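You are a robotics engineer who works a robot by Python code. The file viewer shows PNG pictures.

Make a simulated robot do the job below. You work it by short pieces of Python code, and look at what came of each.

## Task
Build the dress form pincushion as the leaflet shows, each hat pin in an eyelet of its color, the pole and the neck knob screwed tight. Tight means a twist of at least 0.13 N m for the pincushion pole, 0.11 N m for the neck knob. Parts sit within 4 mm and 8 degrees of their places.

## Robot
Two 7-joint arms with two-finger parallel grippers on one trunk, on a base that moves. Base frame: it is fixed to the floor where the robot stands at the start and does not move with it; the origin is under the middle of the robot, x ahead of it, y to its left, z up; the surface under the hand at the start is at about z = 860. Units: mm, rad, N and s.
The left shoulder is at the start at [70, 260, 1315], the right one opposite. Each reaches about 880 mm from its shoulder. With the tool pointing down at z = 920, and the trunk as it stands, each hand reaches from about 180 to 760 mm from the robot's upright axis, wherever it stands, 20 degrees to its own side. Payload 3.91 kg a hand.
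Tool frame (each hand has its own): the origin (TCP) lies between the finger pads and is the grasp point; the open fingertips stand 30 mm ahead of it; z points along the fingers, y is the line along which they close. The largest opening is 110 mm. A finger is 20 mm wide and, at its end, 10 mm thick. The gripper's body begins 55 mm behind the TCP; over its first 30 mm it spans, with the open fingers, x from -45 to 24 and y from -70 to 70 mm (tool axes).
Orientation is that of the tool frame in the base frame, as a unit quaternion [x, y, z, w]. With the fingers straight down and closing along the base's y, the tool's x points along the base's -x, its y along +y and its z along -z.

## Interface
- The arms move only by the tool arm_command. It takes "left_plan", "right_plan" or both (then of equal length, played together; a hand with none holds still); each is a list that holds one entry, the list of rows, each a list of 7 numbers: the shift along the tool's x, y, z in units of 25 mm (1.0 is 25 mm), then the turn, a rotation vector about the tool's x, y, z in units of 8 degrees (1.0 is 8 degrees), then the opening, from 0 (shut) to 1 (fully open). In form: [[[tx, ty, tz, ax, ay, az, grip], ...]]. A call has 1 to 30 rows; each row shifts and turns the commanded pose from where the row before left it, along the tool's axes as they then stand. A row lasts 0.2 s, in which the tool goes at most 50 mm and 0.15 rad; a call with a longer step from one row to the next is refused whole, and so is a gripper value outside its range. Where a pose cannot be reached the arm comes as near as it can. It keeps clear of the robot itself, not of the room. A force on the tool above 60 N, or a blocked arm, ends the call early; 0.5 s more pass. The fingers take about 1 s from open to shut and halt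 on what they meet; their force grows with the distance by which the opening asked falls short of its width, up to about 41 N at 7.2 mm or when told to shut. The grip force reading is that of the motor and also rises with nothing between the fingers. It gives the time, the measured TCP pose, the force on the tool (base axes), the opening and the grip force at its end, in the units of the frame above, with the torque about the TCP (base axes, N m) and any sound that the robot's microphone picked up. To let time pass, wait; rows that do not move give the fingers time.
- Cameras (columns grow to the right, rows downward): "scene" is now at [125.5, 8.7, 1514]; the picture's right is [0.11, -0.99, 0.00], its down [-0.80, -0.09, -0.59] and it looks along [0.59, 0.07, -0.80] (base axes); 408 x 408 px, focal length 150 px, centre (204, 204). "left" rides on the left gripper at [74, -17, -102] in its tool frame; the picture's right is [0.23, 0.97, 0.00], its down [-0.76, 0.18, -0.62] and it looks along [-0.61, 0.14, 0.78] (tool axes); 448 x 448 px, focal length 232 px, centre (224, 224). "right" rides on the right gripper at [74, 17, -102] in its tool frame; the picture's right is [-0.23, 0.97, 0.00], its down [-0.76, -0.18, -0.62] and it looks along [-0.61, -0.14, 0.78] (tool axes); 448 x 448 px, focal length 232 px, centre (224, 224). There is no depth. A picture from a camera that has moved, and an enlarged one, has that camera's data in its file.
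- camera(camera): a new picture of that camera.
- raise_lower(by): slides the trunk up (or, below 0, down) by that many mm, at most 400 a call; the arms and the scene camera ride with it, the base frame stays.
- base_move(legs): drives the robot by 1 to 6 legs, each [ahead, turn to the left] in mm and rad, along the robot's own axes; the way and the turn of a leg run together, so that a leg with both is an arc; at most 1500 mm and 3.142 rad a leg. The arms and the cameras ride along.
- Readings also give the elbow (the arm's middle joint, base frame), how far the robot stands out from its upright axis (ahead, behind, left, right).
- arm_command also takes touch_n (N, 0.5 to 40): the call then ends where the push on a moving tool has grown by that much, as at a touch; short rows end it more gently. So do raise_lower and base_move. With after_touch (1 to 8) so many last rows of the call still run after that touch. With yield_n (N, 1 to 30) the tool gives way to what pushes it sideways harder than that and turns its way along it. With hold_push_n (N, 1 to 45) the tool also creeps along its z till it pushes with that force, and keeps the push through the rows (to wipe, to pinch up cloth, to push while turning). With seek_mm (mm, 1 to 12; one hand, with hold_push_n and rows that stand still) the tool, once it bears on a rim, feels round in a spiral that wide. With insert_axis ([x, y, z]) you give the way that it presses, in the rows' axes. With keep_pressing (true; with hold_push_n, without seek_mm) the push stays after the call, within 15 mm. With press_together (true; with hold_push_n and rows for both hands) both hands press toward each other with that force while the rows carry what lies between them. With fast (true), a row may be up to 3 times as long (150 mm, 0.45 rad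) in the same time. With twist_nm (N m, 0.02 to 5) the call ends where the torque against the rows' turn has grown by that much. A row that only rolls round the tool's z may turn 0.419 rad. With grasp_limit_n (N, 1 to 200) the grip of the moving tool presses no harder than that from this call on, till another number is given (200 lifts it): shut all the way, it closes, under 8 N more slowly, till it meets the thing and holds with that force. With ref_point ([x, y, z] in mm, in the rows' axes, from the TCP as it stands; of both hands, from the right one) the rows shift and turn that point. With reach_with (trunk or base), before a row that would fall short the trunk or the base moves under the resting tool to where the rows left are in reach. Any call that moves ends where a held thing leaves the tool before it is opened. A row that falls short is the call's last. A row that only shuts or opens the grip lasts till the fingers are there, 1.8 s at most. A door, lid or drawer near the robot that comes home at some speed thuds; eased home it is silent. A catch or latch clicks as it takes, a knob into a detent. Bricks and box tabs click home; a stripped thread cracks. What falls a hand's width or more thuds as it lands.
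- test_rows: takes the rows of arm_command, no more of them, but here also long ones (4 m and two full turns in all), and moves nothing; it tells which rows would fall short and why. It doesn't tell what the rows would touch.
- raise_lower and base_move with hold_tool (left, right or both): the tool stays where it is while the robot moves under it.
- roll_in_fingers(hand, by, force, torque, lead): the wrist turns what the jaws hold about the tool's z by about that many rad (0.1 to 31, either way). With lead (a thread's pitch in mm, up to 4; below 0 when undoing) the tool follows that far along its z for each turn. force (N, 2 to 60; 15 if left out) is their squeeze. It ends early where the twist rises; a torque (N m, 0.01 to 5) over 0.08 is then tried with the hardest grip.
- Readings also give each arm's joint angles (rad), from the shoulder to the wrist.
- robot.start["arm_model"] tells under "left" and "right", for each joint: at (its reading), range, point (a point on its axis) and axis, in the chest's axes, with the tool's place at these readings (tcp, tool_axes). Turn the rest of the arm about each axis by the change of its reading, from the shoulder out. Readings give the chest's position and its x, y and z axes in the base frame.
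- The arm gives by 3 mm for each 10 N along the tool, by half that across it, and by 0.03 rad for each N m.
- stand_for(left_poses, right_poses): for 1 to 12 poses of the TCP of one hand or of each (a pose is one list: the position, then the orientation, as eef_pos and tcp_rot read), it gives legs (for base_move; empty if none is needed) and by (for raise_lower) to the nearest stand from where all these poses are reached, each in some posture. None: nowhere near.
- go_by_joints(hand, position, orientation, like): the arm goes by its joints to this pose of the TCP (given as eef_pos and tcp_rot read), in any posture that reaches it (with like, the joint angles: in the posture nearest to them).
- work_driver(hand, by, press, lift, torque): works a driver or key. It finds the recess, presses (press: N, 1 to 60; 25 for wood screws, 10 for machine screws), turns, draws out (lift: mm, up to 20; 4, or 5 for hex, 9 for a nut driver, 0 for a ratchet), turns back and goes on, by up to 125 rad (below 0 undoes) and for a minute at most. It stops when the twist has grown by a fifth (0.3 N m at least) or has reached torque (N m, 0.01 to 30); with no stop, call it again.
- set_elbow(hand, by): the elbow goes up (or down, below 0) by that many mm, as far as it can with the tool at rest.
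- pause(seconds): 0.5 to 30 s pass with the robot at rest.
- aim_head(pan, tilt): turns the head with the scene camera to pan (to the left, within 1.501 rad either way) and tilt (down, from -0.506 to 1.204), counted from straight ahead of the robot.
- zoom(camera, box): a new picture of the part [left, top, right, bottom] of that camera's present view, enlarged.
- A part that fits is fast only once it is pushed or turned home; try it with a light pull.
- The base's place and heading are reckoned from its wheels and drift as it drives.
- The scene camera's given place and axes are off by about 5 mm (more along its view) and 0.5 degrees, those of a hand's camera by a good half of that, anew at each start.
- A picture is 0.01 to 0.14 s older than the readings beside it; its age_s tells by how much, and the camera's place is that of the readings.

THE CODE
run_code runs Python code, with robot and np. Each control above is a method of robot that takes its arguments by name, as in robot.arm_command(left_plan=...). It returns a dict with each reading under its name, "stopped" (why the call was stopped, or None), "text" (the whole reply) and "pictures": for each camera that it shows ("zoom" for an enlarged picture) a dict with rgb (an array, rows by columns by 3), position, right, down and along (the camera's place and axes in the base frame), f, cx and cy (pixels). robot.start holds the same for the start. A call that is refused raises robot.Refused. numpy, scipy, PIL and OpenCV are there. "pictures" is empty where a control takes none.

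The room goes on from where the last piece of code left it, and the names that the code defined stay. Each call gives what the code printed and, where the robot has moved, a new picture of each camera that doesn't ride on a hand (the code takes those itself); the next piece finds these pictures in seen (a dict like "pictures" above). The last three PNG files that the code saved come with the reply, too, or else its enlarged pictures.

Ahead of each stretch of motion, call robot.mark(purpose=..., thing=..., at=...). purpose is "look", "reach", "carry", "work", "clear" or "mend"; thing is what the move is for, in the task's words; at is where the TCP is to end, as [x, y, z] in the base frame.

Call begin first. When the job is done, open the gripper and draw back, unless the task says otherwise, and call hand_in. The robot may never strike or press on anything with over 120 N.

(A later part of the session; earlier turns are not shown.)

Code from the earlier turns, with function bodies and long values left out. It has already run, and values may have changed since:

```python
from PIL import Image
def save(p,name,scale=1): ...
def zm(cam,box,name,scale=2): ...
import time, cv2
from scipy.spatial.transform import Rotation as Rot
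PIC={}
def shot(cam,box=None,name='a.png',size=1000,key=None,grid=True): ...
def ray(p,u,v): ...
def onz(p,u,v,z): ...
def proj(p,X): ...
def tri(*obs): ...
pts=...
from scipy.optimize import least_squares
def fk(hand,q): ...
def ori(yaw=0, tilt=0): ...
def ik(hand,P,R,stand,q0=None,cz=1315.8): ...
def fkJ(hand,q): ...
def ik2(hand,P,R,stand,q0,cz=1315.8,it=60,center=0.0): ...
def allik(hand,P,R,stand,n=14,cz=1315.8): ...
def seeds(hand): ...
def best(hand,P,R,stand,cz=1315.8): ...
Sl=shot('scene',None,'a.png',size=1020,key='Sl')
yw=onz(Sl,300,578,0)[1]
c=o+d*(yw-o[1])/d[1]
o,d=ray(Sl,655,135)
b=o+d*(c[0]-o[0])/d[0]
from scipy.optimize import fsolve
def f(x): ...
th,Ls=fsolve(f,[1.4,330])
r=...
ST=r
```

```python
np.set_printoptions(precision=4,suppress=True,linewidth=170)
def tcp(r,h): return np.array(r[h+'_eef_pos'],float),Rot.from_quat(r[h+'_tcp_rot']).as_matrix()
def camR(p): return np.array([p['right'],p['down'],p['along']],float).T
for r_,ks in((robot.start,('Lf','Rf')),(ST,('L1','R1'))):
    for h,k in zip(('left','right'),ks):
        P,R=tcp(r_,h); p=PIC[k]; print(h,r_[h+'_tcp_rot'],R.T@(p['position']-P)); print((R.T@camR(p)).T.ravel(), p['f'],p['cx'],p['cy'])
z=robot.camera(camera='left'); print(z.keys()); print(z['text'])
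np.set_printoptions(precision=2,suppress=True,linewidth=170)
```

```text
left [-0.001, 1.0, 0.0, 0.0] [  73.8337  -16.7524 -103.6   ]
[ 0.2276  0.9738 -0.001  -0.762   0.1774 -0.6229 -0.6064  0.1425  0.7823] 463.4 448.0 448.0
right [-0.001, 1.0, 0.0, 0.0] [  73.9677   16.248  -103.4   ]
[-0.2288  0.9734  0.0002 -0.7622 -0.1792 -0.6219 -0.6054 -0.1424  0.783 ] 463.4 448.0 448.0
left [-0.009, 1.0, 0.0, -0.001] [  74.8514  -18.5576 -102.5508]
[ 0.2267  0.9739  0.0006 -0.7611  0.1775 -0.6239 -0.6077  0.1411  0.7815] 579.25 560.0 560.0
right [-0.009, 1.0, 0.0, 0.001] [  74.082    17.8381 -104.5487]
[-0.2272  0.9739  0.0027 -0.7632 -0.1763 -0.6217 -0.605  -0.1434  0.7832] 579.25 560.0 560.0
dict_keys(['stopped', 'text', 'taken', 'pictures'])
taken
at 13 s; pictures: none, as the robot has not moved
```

```python
VIEWS={}; OBS={}; LM={}; KIND={}; CUR={}
WID={'scene':408,'left':448,'right':448}
MOUNT={'left':(np.array([74.3,-17.4,-103.0]),Rot.from_matrix(np.array([[0.2272,0.9738,0],[-0.7616,0.1777,-0.6231],[-0.6068,0.1416,0.7821]]).T).as_matrix()),
       'right':(np.array([74.3,17.4,-103.5]),Rot.from_matrix(np.array([[-0.2272,0.9738,0],[-0.7616,-0.1777,-0.6231],[-0.6068,-0.1416,0.7821]]).T).as_matrix())}
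CAL={c:np.zeros(6) for c in WID}   # mount error in camera axes: shift, rotvec
def newview(cam,name,r=None,p=None):
    p=p or robot.camera(camera=cam)['pictures'][cam]
    v=dict(cam=cam,pos=np.array(p['position'],float),R=Rot.from_matrix(camR(p)).as_matrix(),f=p['f'],cx=p['cx'],cy=p['cy'],rgb=p['rgb'],d=np.zeros(6))
    if r is not None and cam!='scene':
        v['tcp']=tcp(r,cam); v['open']=r[cam+'_opening']
    VIEWS[name]=v; OBS[name]={}; CUR[cam]=name; return name
def vprior(v):
    if 'tcp' in v:
        P,R=v['tcp']; t,Rm=MOUNT[v['cam']]
        Ra=Rot.from_matrix([v['R'],R@Rm]).mean([0.6,0.4]).as_matrix()
        return 0.5*(v['pos']+P+R@t),Ra
    return v['pos'],v['R']
def vpose(name,d=None,c=None):
    v=VIEWS[name]
    if 'pr' not in v: v['pr']=vprior(v)
    P,R=v['pr']; d=v['d'] if d is None else d; c=CAL[v['cam']] if c is None else c
    e=d+c
    return P+R@e[:3],R@Rot.from_rotvec(e[3:]).as_matrix()
def vproj(name,X):
    P,R=vpose(name); q=(np.array(X,float)-P)@R; return q[...,:2]/q[...,2:3]
def vray(name,n):
    P,R=vpose(name); d=R@np.array([n[0],n[1],1.]); return P,d/np.linalg.norm(d)
def vonz(name,n,z):
    o,d=vray(name,n); return o+d*(z-o[2])/d[2]
def vtri(*obs):
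    A=np.zeros((3,3));b=np.zeros(3);rs=[]
    for name,n in obs:
        o,d=vray(name,n);M=np.eye(3)-np.outer(d,d);A+=M;b+=M@o;rs.append((o,M))
    X=np.linalg.solve(A,b); return X,[round(float(np.linalg.norm(M@(X-o))),2) for o,M in rs]
def nrm(p,u,v):
    p=PIC[p] if isinstance(p,str) else p
    return np.array([(u-p['cx'])/p['f'],(v-p['cy'])/p['f']])
def pix(p,n):
    p=PIC[p] if isinstance(p,str) else p
    return np.array(n)*p['f']+[p['cx'],p['cy']]
def zoomn(cam,n,half,name=None,key=None,size=None):
    v=VIEWS[CUR[cam]]; W=WID[cam]; u=np.array(n)*v['f']+[v['cx'],v['cy']]
    half=min(half,W/2); u=np.clip(u,half,W-half)
    box=[u[0]-half,u[1]-half,u[0]+half,u[1]+half]
    q=shot(cam,box,name,size=size or W,key=key or '_z'); q['view']=CUR[cam]; return q
def zoomX(cam,X,mm,name=None,key=None,size=None):
    nm=CUR[cam]; P,R=vpose(nm); q=(np.array(X,float)-P)@R
    return zoomn(cam,q[:2]/q[2],max(8,mm*VIEWS[nm]['f']/q[2]),name,key,size)
HUE={'R':(0,12),'G':(70,22),'B':(110,14),'Y':(24,6)}
def blob(img,u0,kind,rpx):
    f=cv2.GaussianBlur(img.astype(np.float32),(0,0),1.0)
    yy,xx=np.mgrid[:img.shape[0],:img.shape[1]]; rr=np.hypot(xx+.5-u0[0],yy+.5-u0[1])
    if kind=='hole':
        g=f.max(2); near=rr<rpx*1.6
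        gs=cv2.GaussianBlur(g,(0,0),max(1,rpx*0.45)); k=np.argmin(np.where(near,gs,1e9)); c=np.array([xx.ravel()[k],yy.ravel()[k]])
        r2=np.hypot(xx-c[0],yy-c[1]); lo=np.median(g[r2<max(1.5,rpx*0.4)]); hi=np.median(g[(r2>rpx*1.3)&(r2<rpx*1.8)])
        if hi-lo<12: return None
        m=(g<(lo+hi)/2)&(r2<rpx*1.9)
    else:
        r_,g_,b_=f[...,0],f[...,1],f[...,2]; s=f.sum(2)+20
        sc={'R':(r_-g_*1.0-0.0*b_)/s-np.maximum(g_-b_,0)/s,'G':(g_-r_)/s,'B':(b_-r_)/s,'Y':(g_-b_)/s-0.5*np.abs(r_-g_)/s}[kind]
        gs=cv2.GaussianBlur(sc,(0,0),max(1,rpx*0.5)); k=np.argmax(np.where(rr<rpx*1.5,gs,-9)); c=np.array([xx.ravel()[k],yy.ravel()[k]])
        r2=np.hypot(xx-c[0],yy-c[1]); hi=np.median(sc[r2<rpx*0.6]); lo=np.median(sc[(r2>rpx*1.6)&(r2<rpx*2.0)])
        if hi-lo<0.08: return None
        m=(sc>(lo+hi)/2)&(r2<rpx*2.0)
    m=cv2.morphologyEx(m.astype(np.uint8),cv2.MORPH_OPEN,np.ones((3,3),np.uint8))
    n,lab=cv2.connectedComponents(m)
    if n<2: return None
    l=lab[c[1],c[0]]
    if l==0: l=1+np.argmax(np.bincount(lab.ravel())[1:])
    cs,_=cv2.findContours((lab==l).astype(np.uint8),cv2.RETR_EXTERNAL,cv2.CHAIN_APPROX_NONE); cn=max(cs,key=len)
    hull=cv2.convexHull(cn); Mo=cv2.moments(hull)
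    if Mo['m00']<5: return None
    sol=cv2.contourArea(cn)/Mo['m00']
    return np.array([Mo['m10']/Mo['m00']+.5,Mo['m01']/Mo['m00']+.5]),np.sqrt(Mo['m00']/np.pi)/rpx,sol,hull
def detect(cam,names,seeds=None,sheet='a.png',store=True):
    nm=CUR[cam]; v=VIEWS[nm]; tiles=[]; out={}
    for k in names:
        kind,rad=KIND[k]; P,R=vpose(nm); q=(LM[k]-P)@R
        if q[2]<20: continue
        n=seeds[k] if seeds and k in seeds else q[:2]/q[2]
        if np.abs(n*v['f']).max()>WID[cam]/2-3: continue
        rp=rad*v['f']/q[2]; z=zoomn(cam,n,max(WID[cam]/12,rp*4)); rpx=rad*z['f']/q[2]; u0=pix(z,n)
        b=blob(z['rgb'],u0,kind,rpx); im=z['rgb'].copy(); ok=b is not None and 0.62<b[1]<1.45 and b[2]>0.9
        S_=4; h=int(max(rpx*3,14)); im=cv2.copyMakeBorder(im,h,h,h,h,cv2.BORDER_CONSTANT); c=np.round(u0).astype(int)
        t=cv2.resize(im[c[1]:c[1]+2*h,c[0]:c[0]+2*h],(160,160),interpolation=cv2.INTER_CUBIC); sc=160/(2*h)
        if b is not None:
            cv2.polylines(t,[np.round((b[3]+.5-c+h)*sc).astype(np.int32)],True,(255,255,255) if ok else (255,0,255),1)
            cc=(b[0]-c+h)*sc; cv2.circle(t,(int(cc[0]),int(cc[1])),1,(0,255,255),-1)
        cv2.putText(t,k+('' if ok else ' NO'),(2,12),0,0.45,(255,255,255),1); tiles.append(t)
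        if ok: out[k]=nrm(z,*b[0])
    if store: OBS[nm].update(out)
    if sheet and tiles:
        while len(tiles)%6: tiles.append(np.zeros((160,160,3),np.uint8))
        Image.fromarray(np.vstack([np.hstack(tiles[i:i+6]) for i in range(0,len(tiles),6)])).save(sheet)
    return out
newview('scene','S1');newview('left','L1',ST);newview('right','R1',ST)
man={ # S1, R1, L1
'eR1':((255,567),(900,15),(41,244),'hole',2.2),'eY1':((245,509),(919,92),(77,302),'hole',2.2),'eG1':((192,480),(981,107),(135,334),'hole',2.2),'eB1':((128,496),(1057,55),(181,327),'hole',2.2),
'eR2':((85,547),None,(196,282),'hole',2.2),'eY2':((91,608),None,(166,221),'hole',2.2),'eG2':((144,640),None,(103,180),'hole',2.2),'eB2':((213,623),None,(49,190),'hole',2.2),'eC':((170,557),None,(121,264),'hole',3.4),
'pR1':((517,396),(670,319),None,'R',6.3),'pG1':((391,383),(788,293),(8,399),'G',6.3),'pR2':((266,371),(913,265),(116,422),'R',6.3),'pG2':((143,359),(1045,237),None,'G',6.3),
'pB1':((591,331),(624,402),None,'B',6.3),'pY1':((468,319),(730,380),None,'Y',6.3),'pB2':((346,307),(843,358),(79,467),'B',6.3),'pY2':((227,295),(961,334),None,'Y',6.3),
'bod':((738,345),(493,421),None,'hole',3.6),'sp1':((666,291),(576,458),None,'hole',3.6),'sp2':((219,250),(969,379),None,'hole',3.6),'bead':((554,269),(669,452),None,'hole',3.6),'skirt':((849,615),(305,189),None,'hole',3.6)}
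SE={'S1':{},'R1':{},'L1':{}}
for k,(a,b,c,kind,rad) in man.items():
    ob=[(n,nrm(n,*u)) for n,u in zip(('S1','R1','L1'),(a,b,c)) if u]
    for n,u in ob: SE[n][k]=u
    LM[k],res=vtri(*ob); KIND[k]=(kind,rad); print(k,LM[k],res)
for cam,n,f_ in(('scene','S1','a.png'),('right','R1','b.png'),('left','L1','c.png')):
    detect(cam,list(SE[n]),SE[n],f_)
```

```text
eR1 [490.11 578.8  902.47] [4.29, 3.67, 1.15]
eY1 [516.66 589.99 902.9 ] [4.4, 3.73, 1.18]
eG1 [527.76 617.33 902.41] [4.67, 3.97, 1.23]
eB1 [516.53 643.66 902.77] [4.66, 3.94, 1.53]
eR2 [487.36 657.12 909.52] [0.61, 0.61]
eY2 [461.03 646.   908.66] [0.84, 0.84]
eG2 [449.94 619.4  908.63] [0.87, 0.87]
eB2 [460.86 592.72 908.24] [0.92, 0.92]
eC [488.05 619.52 907.91] [0.81, 0.81]
pR1 [586.37 478.12 905.85] [3.27, 3.27]
pG1 [585.96 537.31 906.85] [3.98, 3.74, 0.54]
pR2 [586.16 597.24 905.93] [4.46, 4.06, 1.17]
pG2 [594.34 667.78 886.58] [2.74, 2.74]
pB1 [619.63 447.66 918.06] [2.69, 2.69]
pY1 [629.13 508.88 899.96] [3.63, 3.63]
pB2 [625.88 567.33 906.92] [4.24, 3.98, 0.92]
pY2 [637.23 637.26 885.22] [2.79, 2.79]
bod [603.16 380.27 945.1 ] [1.86, 1.86]
sp1 [644.38 415.24 922.62] [2.05, 2.05]
sp2 [670.66 652.69 876.07] [2.67, 2.67]
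bead [663.75 470.77 902.85] [3.41, 3.41]
skirt [493.62 324.18 915.19] [2.3, 2.3]
at 13 s; pictures: a.png, b.png, c.png
```

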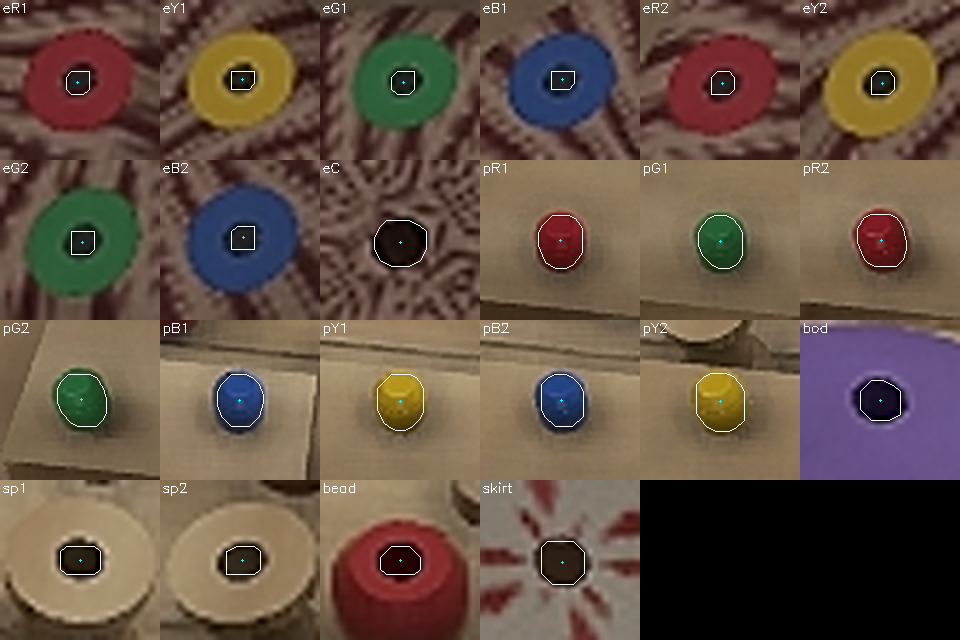

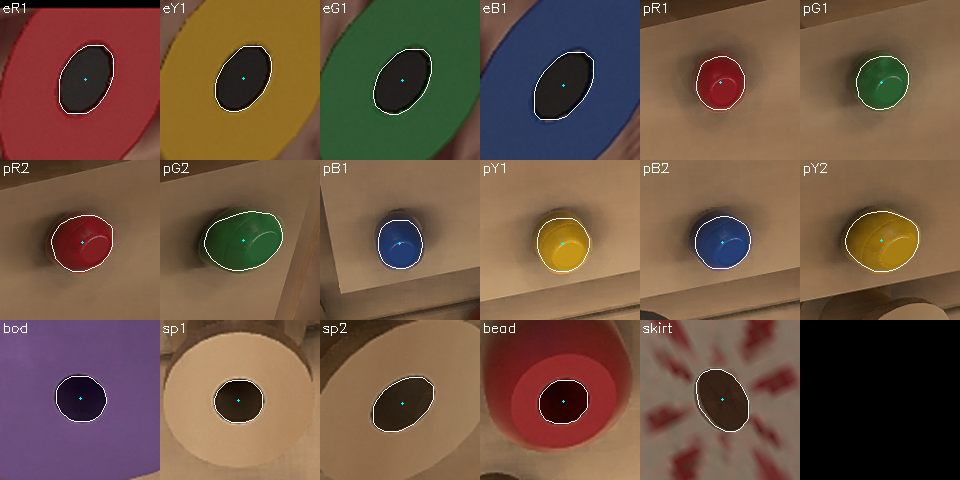

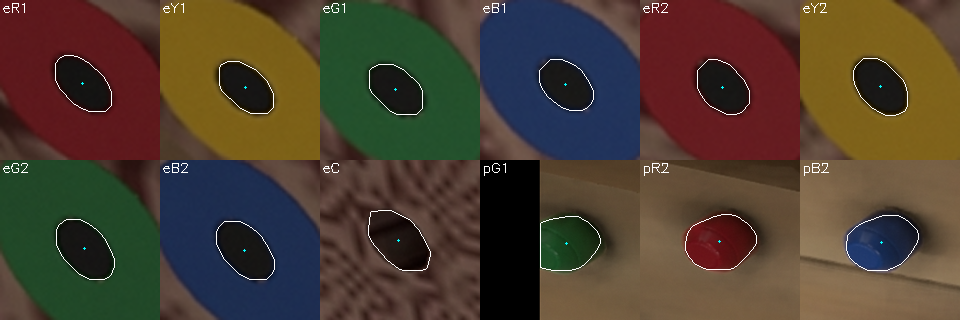

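```python
OBS['L1'].pop('pG1',None)
def toolproj(hand,X,c=None):
    t,Rm=MOUNT[hand]; c=CAL[hand] if c is None else c
    P=t+Rm@c[:3]; R=Rm@Rot.from_rotvec(c[3:]).as_matrix(); q=(np.array(X,float)-P)@R; return q[...,:2]/q[...,2:3]
def drawfing(q,hand,op):
    im=q['rgb'].copy()
    for s in(-1,1):
        y=s*op/2; pts=np.array([[10,y,-20],[10,y,30],[-10,y,30],[-10,y,-20]]); u=pix(q,toolproj(hand,pts))
        cv2.polylines(im,[np.round(u*16).astype(np.int32)],False,(255,255,0),1,cv2.LINE_AA,4)
        pts=np.array([[10,y,30],[10,y+s*10,30],[10,y+s*10,0]]); u=pix(q,toolproj(hand,pts))
        cv2.polylines(im,[np.round(u*16).astype(np.int32)],False,(0,255,255),1,cv2.LINE_AA,4)
    return im
def bright(im,g=0.55): return (255*(im/255.)**g).astype(np.uint8)
for h,fn in(('left','a.png'),('right','b.png')):
    t=[]
    for s in(-1,1):
        q=zoomn(h,toolproj(h,[0,s*55,12]),42,key=f'F{h}{s}',size=700); t.append(bright(drawfing(q,h,110)))
    Image.fromarray(np.hstack(t)).save(fn)
```

```text
at 13 s; pictures: a.png, b.png
```

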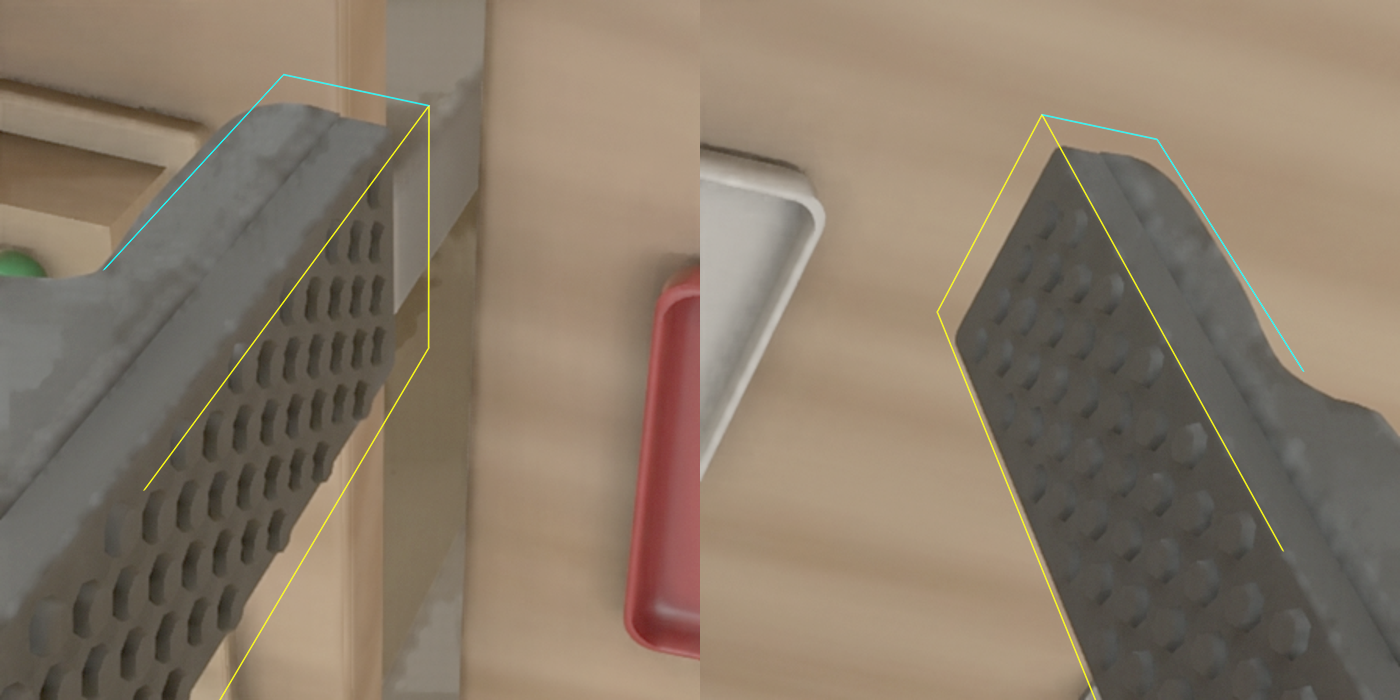

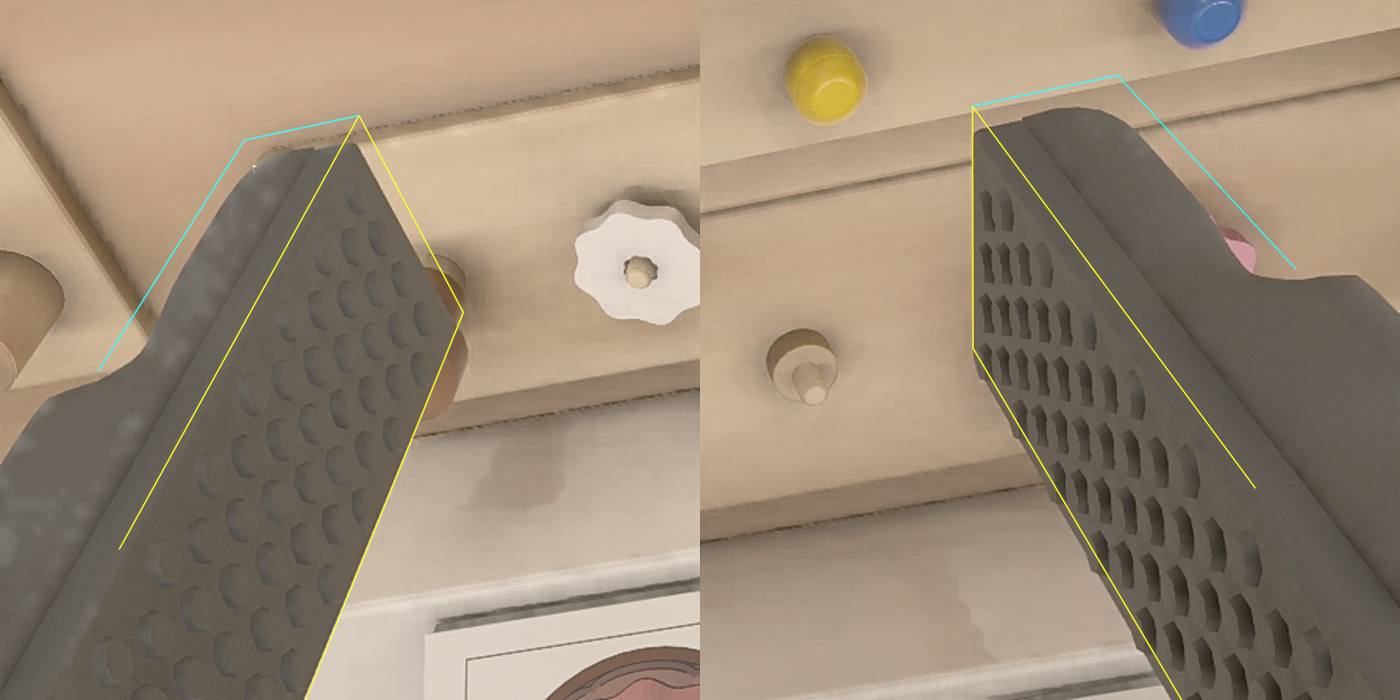

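```python
TOBS=[('left',[9.7,-55,29.7],nrm('Fleft-1',392,127)),('left',[-9.7,-55,29.7],nrm('Fleft-1',393,368)),('left',[9.7,55,29.7],nrm('Fleft1',359,146)),('left',[-9.7,55,29.7],nrm('Fleft1',256,340)),
('right',[9.7,-55,29.7],nrm('Fright-1',355,143)),('right',[-9.7,-55,29.7],nrm('Fright-1',454,335)),('right',[9.7,55,29.7],nrm('Fright1',273,130)),('right',[-9.7,55,29.7],nrm('Fright1',276,372))]
SAMEZ=[['eR1','eY1','eG1','eB1','eR2','eY2','eG2','eB2'],['pR1','pG1','pR2','pG2','pB1','pY1','pB2','pY2'],['sp1','sp2']]
OLD=set(); DRIFT=np.zeros(3); TIP=np.zeros(2)
# earlier stand: manual picks
newview('left','L0',robot.start,PIC['Lf']); newview('scene','S0',None,PIC['Sf']); OLD={'L0','S0'}
CUR.update(left='L1',scene='S1')
for k,k2 in {'e_red':'eR1','e_yel':'eY1','e_grn':'eG1','e_blu':'eB1','bod_hole':'bod','spool1':'sp1','spool2':'sp2',**{k:k for k in SAMEZ[1]}}.items():
    OBS['L0'][k2]=nrm('L0',*pts[k][0]); OBS['S0'][k2]=nrm('S0',*pts[k][1])
OBS['L0'].pop('sp2'); OBS['S0']['skirt']=nrm('S0',723,615); OBS['S0']['bead']=nrm('S0',595,347)
for k,u in {'eB2':(463,409),'eR1':(317,541),'eY1':(319,693),'eG1':(454,779),'eB1':(644,760),'eC':(557.5,592)}.items(): OBS['L0'][k]=nrm('L0c',*u)
from scipy.sparse import lil_matrix
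def BA(verbose=True):
    global DRIFT,TIP
    vs=[n for n in VIEWS if OBS[n]]; cnt={}
    for n in vs:
        for k in OBS[n]: cnt[k]=cnt.get(k,0)+1
    ls=[k for k in LM if cnt.get(k,0)>=1]; li={k:i for i,k in enumerate(ls)}; cams=list(CAL)
    sc=np.array([1,1,1,.01,.01,.01])
    x0=np.r_[np.concatenate([CAL[c]/sc for c in cams]),DRIFT,TIP,np.concatenate([VIEWS[n]['d']/sc for n in vs]),np.concatenate([LM[k] for k in ls])]
    L0=np.array([LM[k] for k in ls]); o1=23; o2=o1+6*len(vs)
    pre=[]
    for n in vs:
        ks=list(OBS[n]); cam=VIEWS[n]['cam']; idx=np.array([li[k] for k in ks]); dist=np.linalg.norm(L0[idx]-VIEWS[n]['pos'],axis=1)
        smm=np.array([0.12 if KIND[k][0]=='hole' else 0.3 for k in ks])*(2 if n in OLD else 1)
        sig=np.hypot(smm/dist,(0.3 if cam=='scene' else 0.25)/(6*(150 if cam=='scene' else 232))*(2 if n in OLD else 1))
        pre.append((idx,np.array([OBS[n][k] for k in ks]),sig))
    def f(x,parts=False):
        C={c:x[6*i:6*i+6]*sc for i,c in enumerate(cams)}; dr=x[18:21]; tip=x[21:23]; X=x[o2:].reshape(-1,3); out=[]; per={}
        for j,n in enumerate(vs):
            d=x[o1+6*j:o1+6*j+6]*sc; P,R=vpose(n,d,C[VIEWS[n]['cam']]); idx,ob,sig=pre[j]; Y=X[idx]
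            if n in OLD: Y=(Y-[500,500,0])@Rot.from_euler('z',dr[2]*.01).as_matrix()+[500+dr[0],500+dr[1],0]
            q=(Y-P)@R; e=(q[:,:2]/q[:,2:]-ob); per[n]=np.linalg.norm(e,axis=1)*q[:,2]; e=e/sig[:,None]
            e=e/(1+(e**2).sum(1,keepdims=True)/9)**0.25; out.append(e.ravel())
            out.append(d/np.array([.5]*3+[.0016]*3)/(1.4 if VIEWS[n]['cam']=='scene' else 1))
        for c in cams: out.append(C[c]/(np.array([5,5,8,.008,.008,.008]) if c=='scene' else np.array([2.5,2.5,3.5,.0045,.0045,.0045])))
        for h,Xt,n in TOBS: out.append((toolproj(h,np.array(Xt)+[0,0,tip[0]]+np.array([0,np.sign(Xt[1])*tip[1],0]),C[h])-n)/(0.35/155))
        out.append(tip/[0.7,0.4]); out.append(dr/[30,30,3])
        for g in SAMEZ:
            z=np.array([X[li[k],2] for k in g if k in li])
            if len(z)>1: out.append((z-z.mean())/0.15)
        for k,z_,s_ in ZPRI:
            if k in li: out.append([(X[li[k],2]-z_)/s_])
        out.append(((X-L0)/60).ravel())
        return per if parts else np.concatenate(out)
    s=least_squares(f,x0,method='lm',max_nfev=30*len(x0)); x=s.x
    for i,c in enumerate(cams): CAL[c]=x[6*i:6*i+6]*sc
    DRIFT=x[18:21]; TIP=x[21:23]
    for j,n in enumerate(vs): VIEWS[n]['d']=x[o1+6*j:o1+6*j+6]*sc
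    for k in ls: LM[k]=x[o2+3*li[k]:o2+3*li[k]+3]
    global SIG; sd=np.sqrt(np.diag(np.linalg.inv(s.jac.T@s.jac))); SIG={k:sd[o2+3*li[k]:o2+3*li[k]+3] for k in ls}
    if verbose:
        print('cost',round(2*s.cost,1),'dof',len(s.fun)-len(x)-3*len(ls),'drift',DRIFT,'tip',TIP)
        for i,c in enumerate(cams): print(c,CAL[c]/sc,'+-',sd[6*i:6*i+6])
        per=f(x,True)
        for n in vs[-7:]: print(n,'rms mm %.2f'%np.sqrt((per[n]**2).mean()),'worst',list(OBS[n])[per[n].argmax()],'%.2f'%per[n].max(),'d',VIEWS[n]['d']/sc)
ZPRI=[]
BA()
for k in LM: print(k,LM[k],SIG[k])
```

```text
cost 36.7 dof 134 drift [ 3.05 -2.27  1.86] tip [-0.35  0.19]
scene [ 1.22  1.45  4.54 -0.21  0.55  0.13] +- [1.72 1.89 1.54 0.31 0.26 0.22]
left [ 0.74 -1.64  4.67  0.5  -0.16 -0.  ] +- [0.38 0.57 1.01 0.23 0.21 0.17]
right [ 0.5  -1.26  0.01  0.2  -0.2   0.19] +- [0.46 0.63 1.05 0.3  0.25 0.19]
S1 rms mm 0.16 worst eR1 0.34 d [ 0.11  0.02 -0.16  0.02  0.06 -0.04]
L1 rms mm 0.04 worst pB2 0.10 d [ 0.05 -0.11 -0.12  0.03 -0.01  0.03]
R1 rms mm 0.09 worst pB2 0.28 d [ 0.11  0.31 -0.07 -0.04 -0.01  0.06]
L0 rms mm 0.26 worst pR2 0.50 d [-0.03 -0.2   0.15  0.07 -0.02 -0.02]
S0 rms mm 0.50 worst bead 1.55 d [-0.08  0.01  0.2  -0.04 -0.01  0.05]
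eR1 [490.2  577.85 898.02] [0.88 0.57 1.55]
eY1 [517.14 588.99 897.99] [0.91 0.56 1.55]
eG1 [528.24 615.88 898.01] [0.92 0.55 1.55]
eB1 [517.13 642.78 898.05] [0.92 0.55 1.56]
eR2 [490.33 653.87 898.05] [0.86 0.53 1.55]
eY2 [463.44 642.68 898.01] [0.83 0.54 1.55]
eG2 [452.22 615.85 898.06] [0.83 0.56 1.55]
eB2 [463.39 588.92 898.05] [0.85 0.58 1.56]
eC [490.29 615.94 897.82] [0.87 0.56 1.56]
pR1 [587.22 475.8  900.87] [1.04 0.7  1.6 ]
pG1 [587.24 535.87 900.86] [1.03 0.63 1.6 ]
pR2 [587.14 595.94 900.86] [1.02 0.58 1.59]
pG2 [587.17 655.96 900.88] [1.04 0.67 1.6 ]
pB1 [627.56 445.61 900.88] [1.16 0.78 1.6 ]
pY1 [627.43 505.76 900.87] [1.14 0.68 1.6 ]
pB2 [627.39 565.87 900.9 ] [1.12 0.62 1.6 ]
pY2 [627.22 625.81 900.88] [1.13 0.66 1.6 ]
bod [610.11 375.71 927.99] [1.09 0.9  1.62]
sp1 [658.41 411.48 896.43] [1.27 0.87 1.71]
sp2 [656.94 637.97 896.4 ] [1.22 0.77 1.72]
bead [674.33 469.77 882.96] [1.47 0.78 2.05]
skirt [493.48 320.53 907.85] [0.94 1.01 1.54]
at 13 s; pictures: none, as the robot has not moved
```

```python
def pts_on(key,uv,z,view=None):
    view=view or PIC[key].get('view',key); return np.array([vonz(view,nrm(key,*u),z) for u in uv])
a=zoomX('scene',[500,462,890],75,'a.png','zS',1000)
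b=zoomX('right',[500,462,890],75,'b.png','zR',1000)
c=zoomX('scene',[490,616,885],70,'c.png','zC',1000)
```

```text
at 13 s; pictures: a.png, b.png, c.png
```

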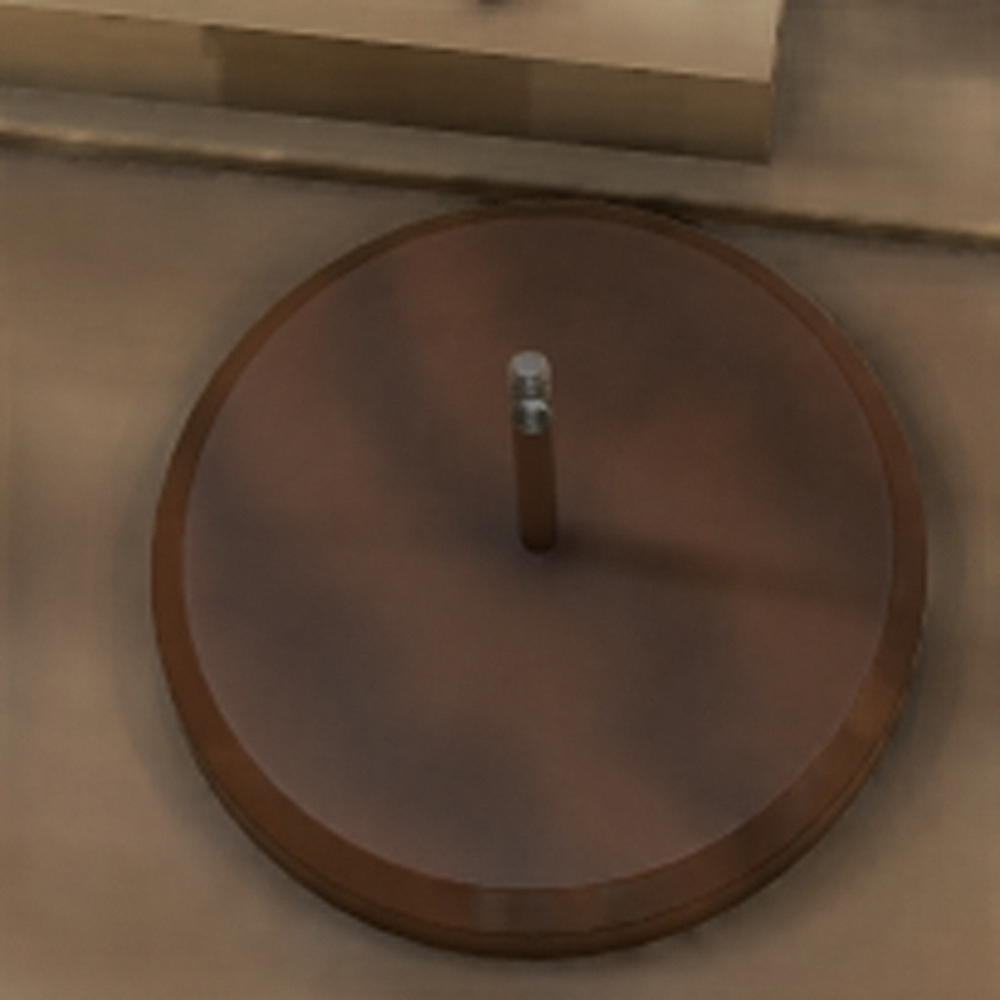

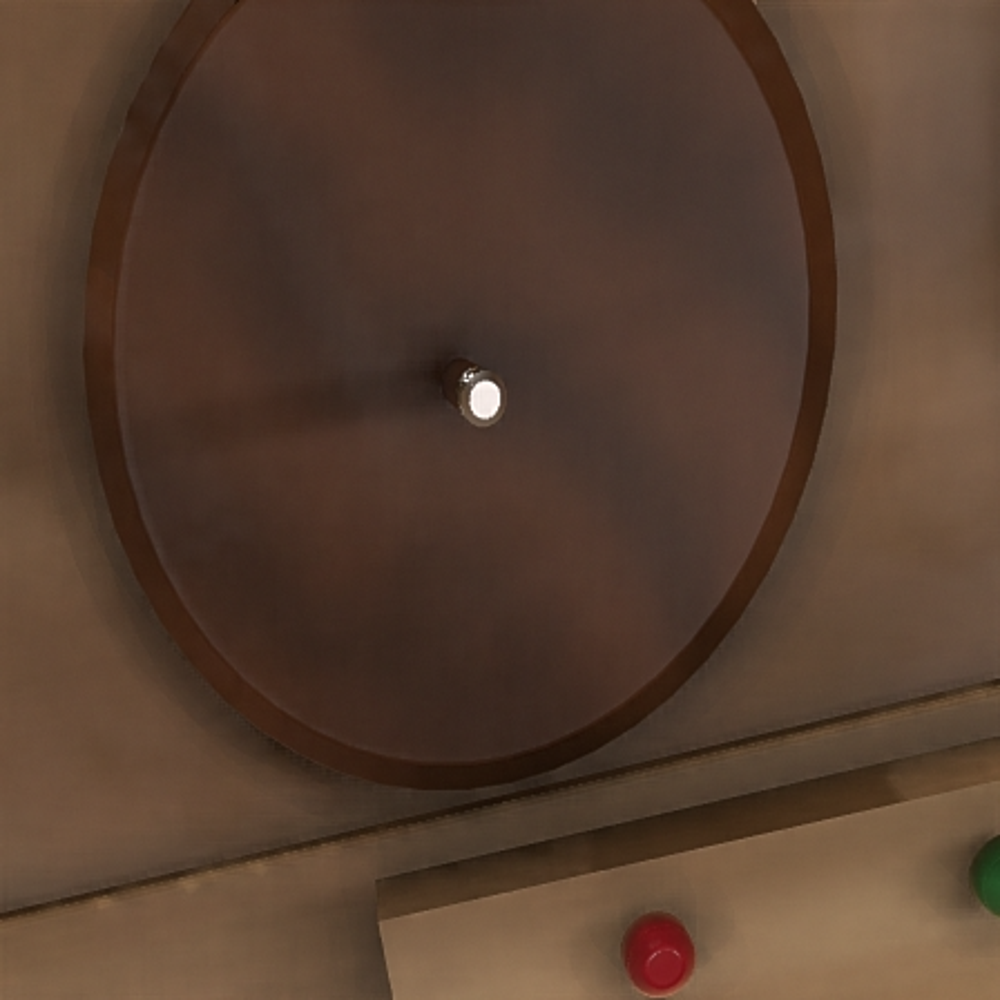

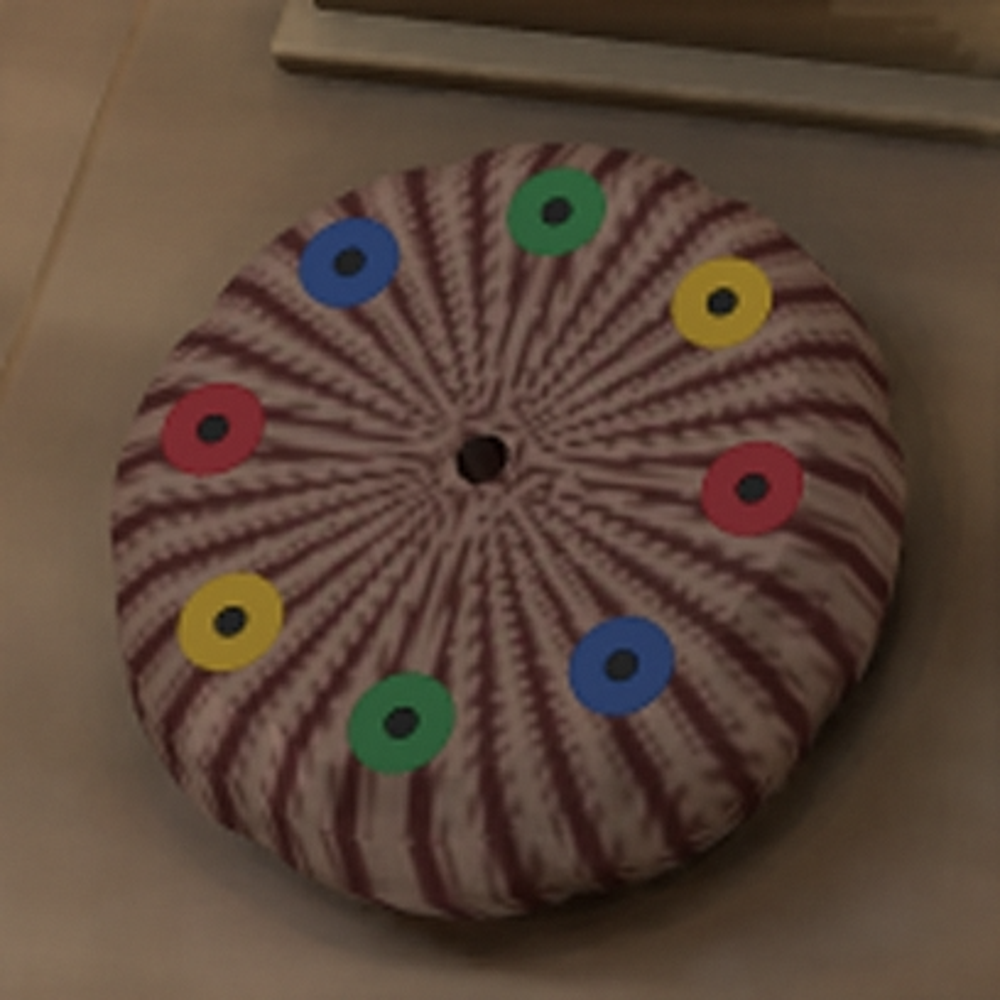

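```python
X,res=vtri(('S1',nrm('zS',529,367)),('R1',nrm('zR',484,399))); print('stud tip',X,res)
LM['stud']=X; KIND['stud']=('hole',2.2); OBS['S1']['stud']=nrm('zS',529,367); OBS['R1']['stud']=nrm('zR',484,399)
def circfit(P):
    A=np.c_[2*P[:,:2],np.ones(len(P))]; s=np.linalg.lstsq(A,(P[:,:2]**2).sum(1),rcond=None)[0]; r=np.sqrt(s[2]+s[0]**2+s[1]**2); return s[:2],r,np.abs(np.linalg.norm(P[:,:2]-s[:2],axis=1)-r).max()
for z in(872,874,876):
    print(z,circfit(pts_on('zS',[(184,555),(893,555),(530,888),(545,216),(300,812),(778,800),(290,308),(790,318)],z)),circfit(pts_on('zR',[(116,350),(808,300),(450,762),(238,0),(705,0),(200,617),(700,620)],z)))
def axisdist(view,n,C):
    o,d=vray(view,n); t=((C[:2]-o[:2])@d[:2])/(d[:2]@d[:2]); p=o+t*d; return round(float(np.linalg.norm(p[:2]-C[:2])),1),round(float(p[2]),1)
for u in[(111,530),(118,610),(130,690),(120,460),(906,490),(900,545),(890,400),(870,345),(885,610)]: print(u,axisdist('S1',nrm('zC',*u),LM['eC']))
q=zoomX('left',[490,616,885],75,'a.png','zL',1000)
im=q['rgb'].copy(); th=np.linspace(0,2*np.pi,100)
for rr,z,col in((54,879,(255,255,0)),(52,888,(0,255,255)),(52,870,(255,0,255))):
    u=pix(q,vproj('L1',np.c_[LM['eC'][0]+rr*np.cos(th),LM['eC'][1]+rr*np.sin(th),th*0+z])); cv2.polylines(im,[np.round(u*16).astype(np.int32)],True,col,1,cv2.LINE_AA,4)
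Image.fromarray(im).save('a.png')
im=PIC['zC']['rgb'].copy()
for rr,z,col in((54,879,(255,255,0)),(52,888,(0,255,255)),(52,870,(255,0,255))):
    u=pix('zC',vproj('S1',np.c_[LM['eC'][0]+rr*np.cos(th),LM['eC'][1]+rr*np.sin(th),th*0+z])); cv2.polylines(im,[np.round(u*16).astype(np.int32)],True,col,1,cv2.LINE_AA,4)
Image.fromarray(im).save('b.png')
```

```text
stud tip [501.54 456.52 933.95] [0.16, 0.16]
872 (array([502.36, 457.38]), np.float64(54.67721465026603), np.float64(0.7807395474444121)) (array([501.03, 456.77]), np.float64(54.524827618271274), np.float64(0.7140462029719643))
874 (array([501.52, 457.21]), np.float64(54.505760843832014), np.float64(0.7782913472611526)) (array([500.95, 456.67]), np.float64(54.207111174180845), np.float64(0.709885452160556))
876 (array([500.68, 457.04]), np.float64(54.3343070374058), np.float64(0.7758431470681941)) (array([500.87, 456.57]), np.float64(53.88939473008064), np.float64(0.7057247013591663))
(111, 530) (43.8, 938.7)
(118, 610) (48.6, 921.7)
(130, 690) (53.0, 903.4)
(120, 460) (38.4, 950.9)
(906, 490) (52.1, 840.2)
(900, 545) (48.5, 822.2)
(890, 400) (54.2, 870.2)
(870, 345) (54.1, 888.2)
(885, 610) (43.0, 801.2)
at 13 s; pictures: a.png, b.png
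```

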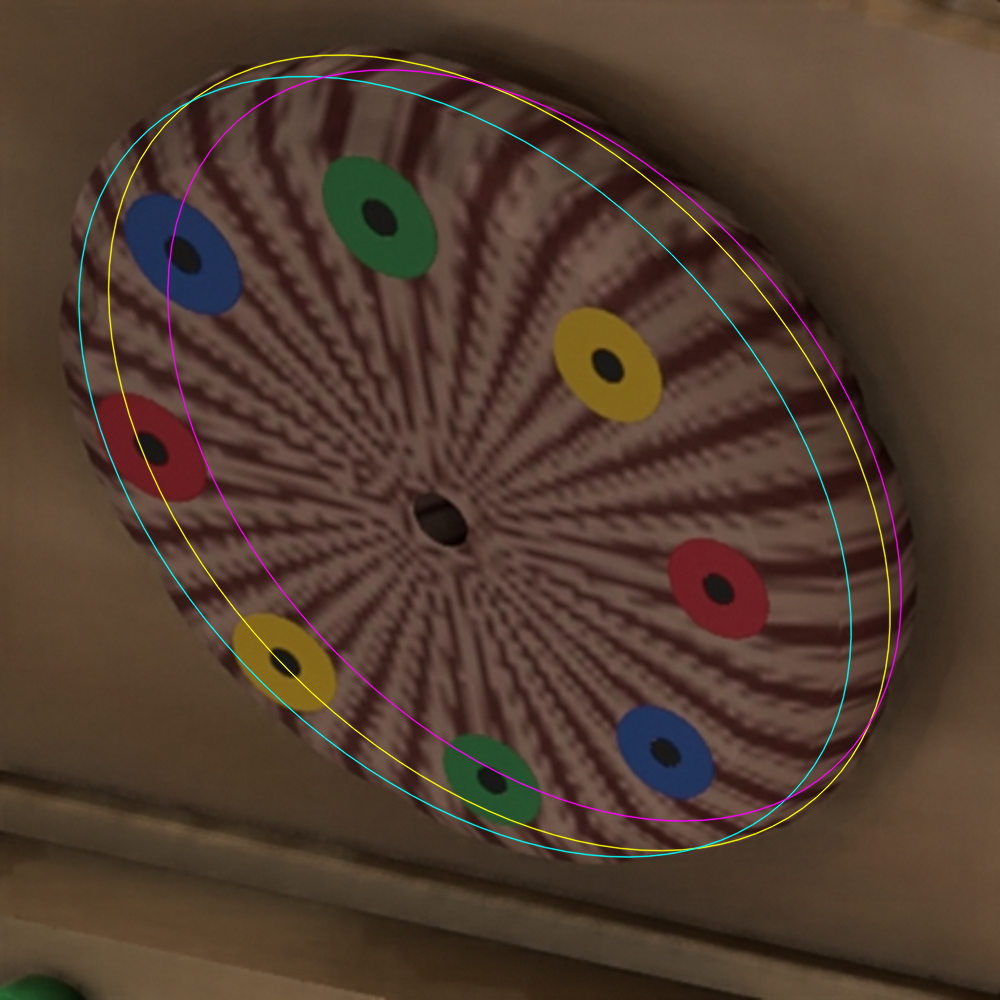

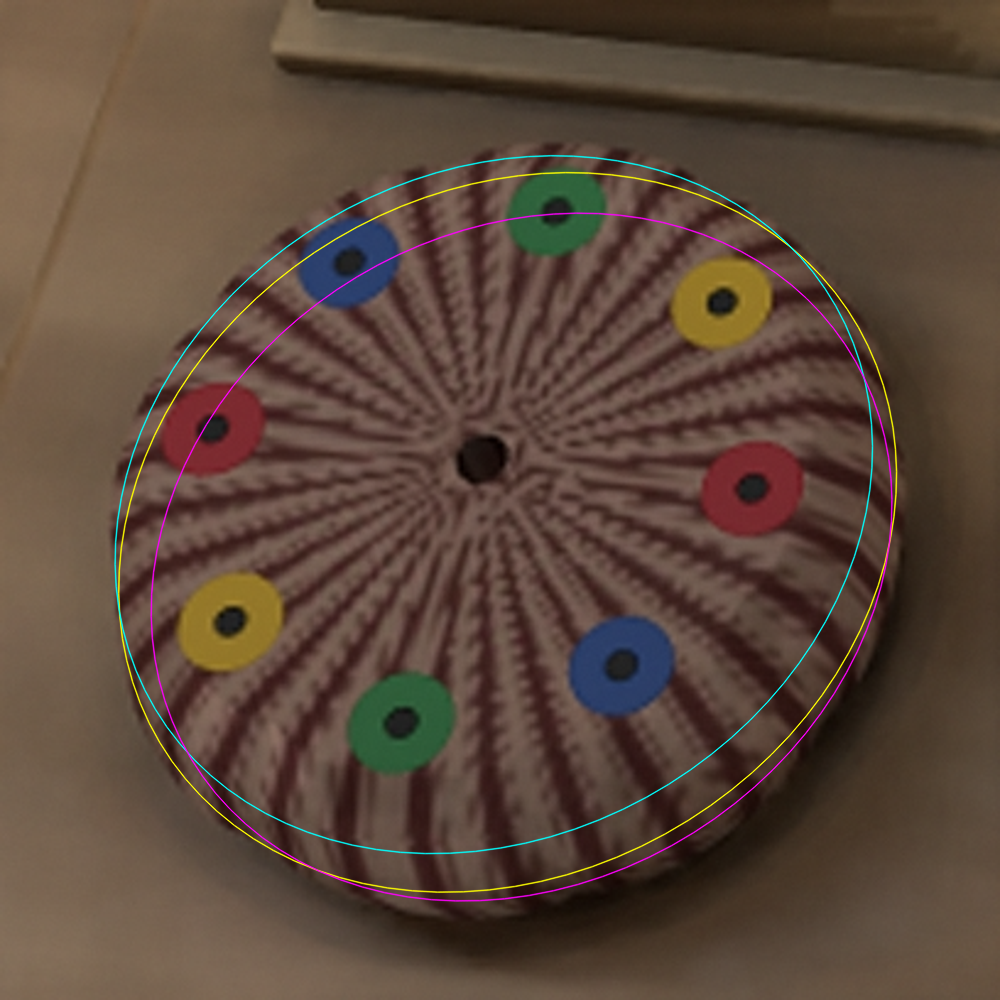

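```python
a=zoomX('scene',[690,360,885],130,'a.png','zS2',1200)
b=zoomX('right',[690,400,885],140,'b.png','zR2',1200)
c=zoomX('scene',[690,600,950],130,'c.png','zS3',1200)
```

```text
at 13 s; pictures: a.png, b.png, c.png
```

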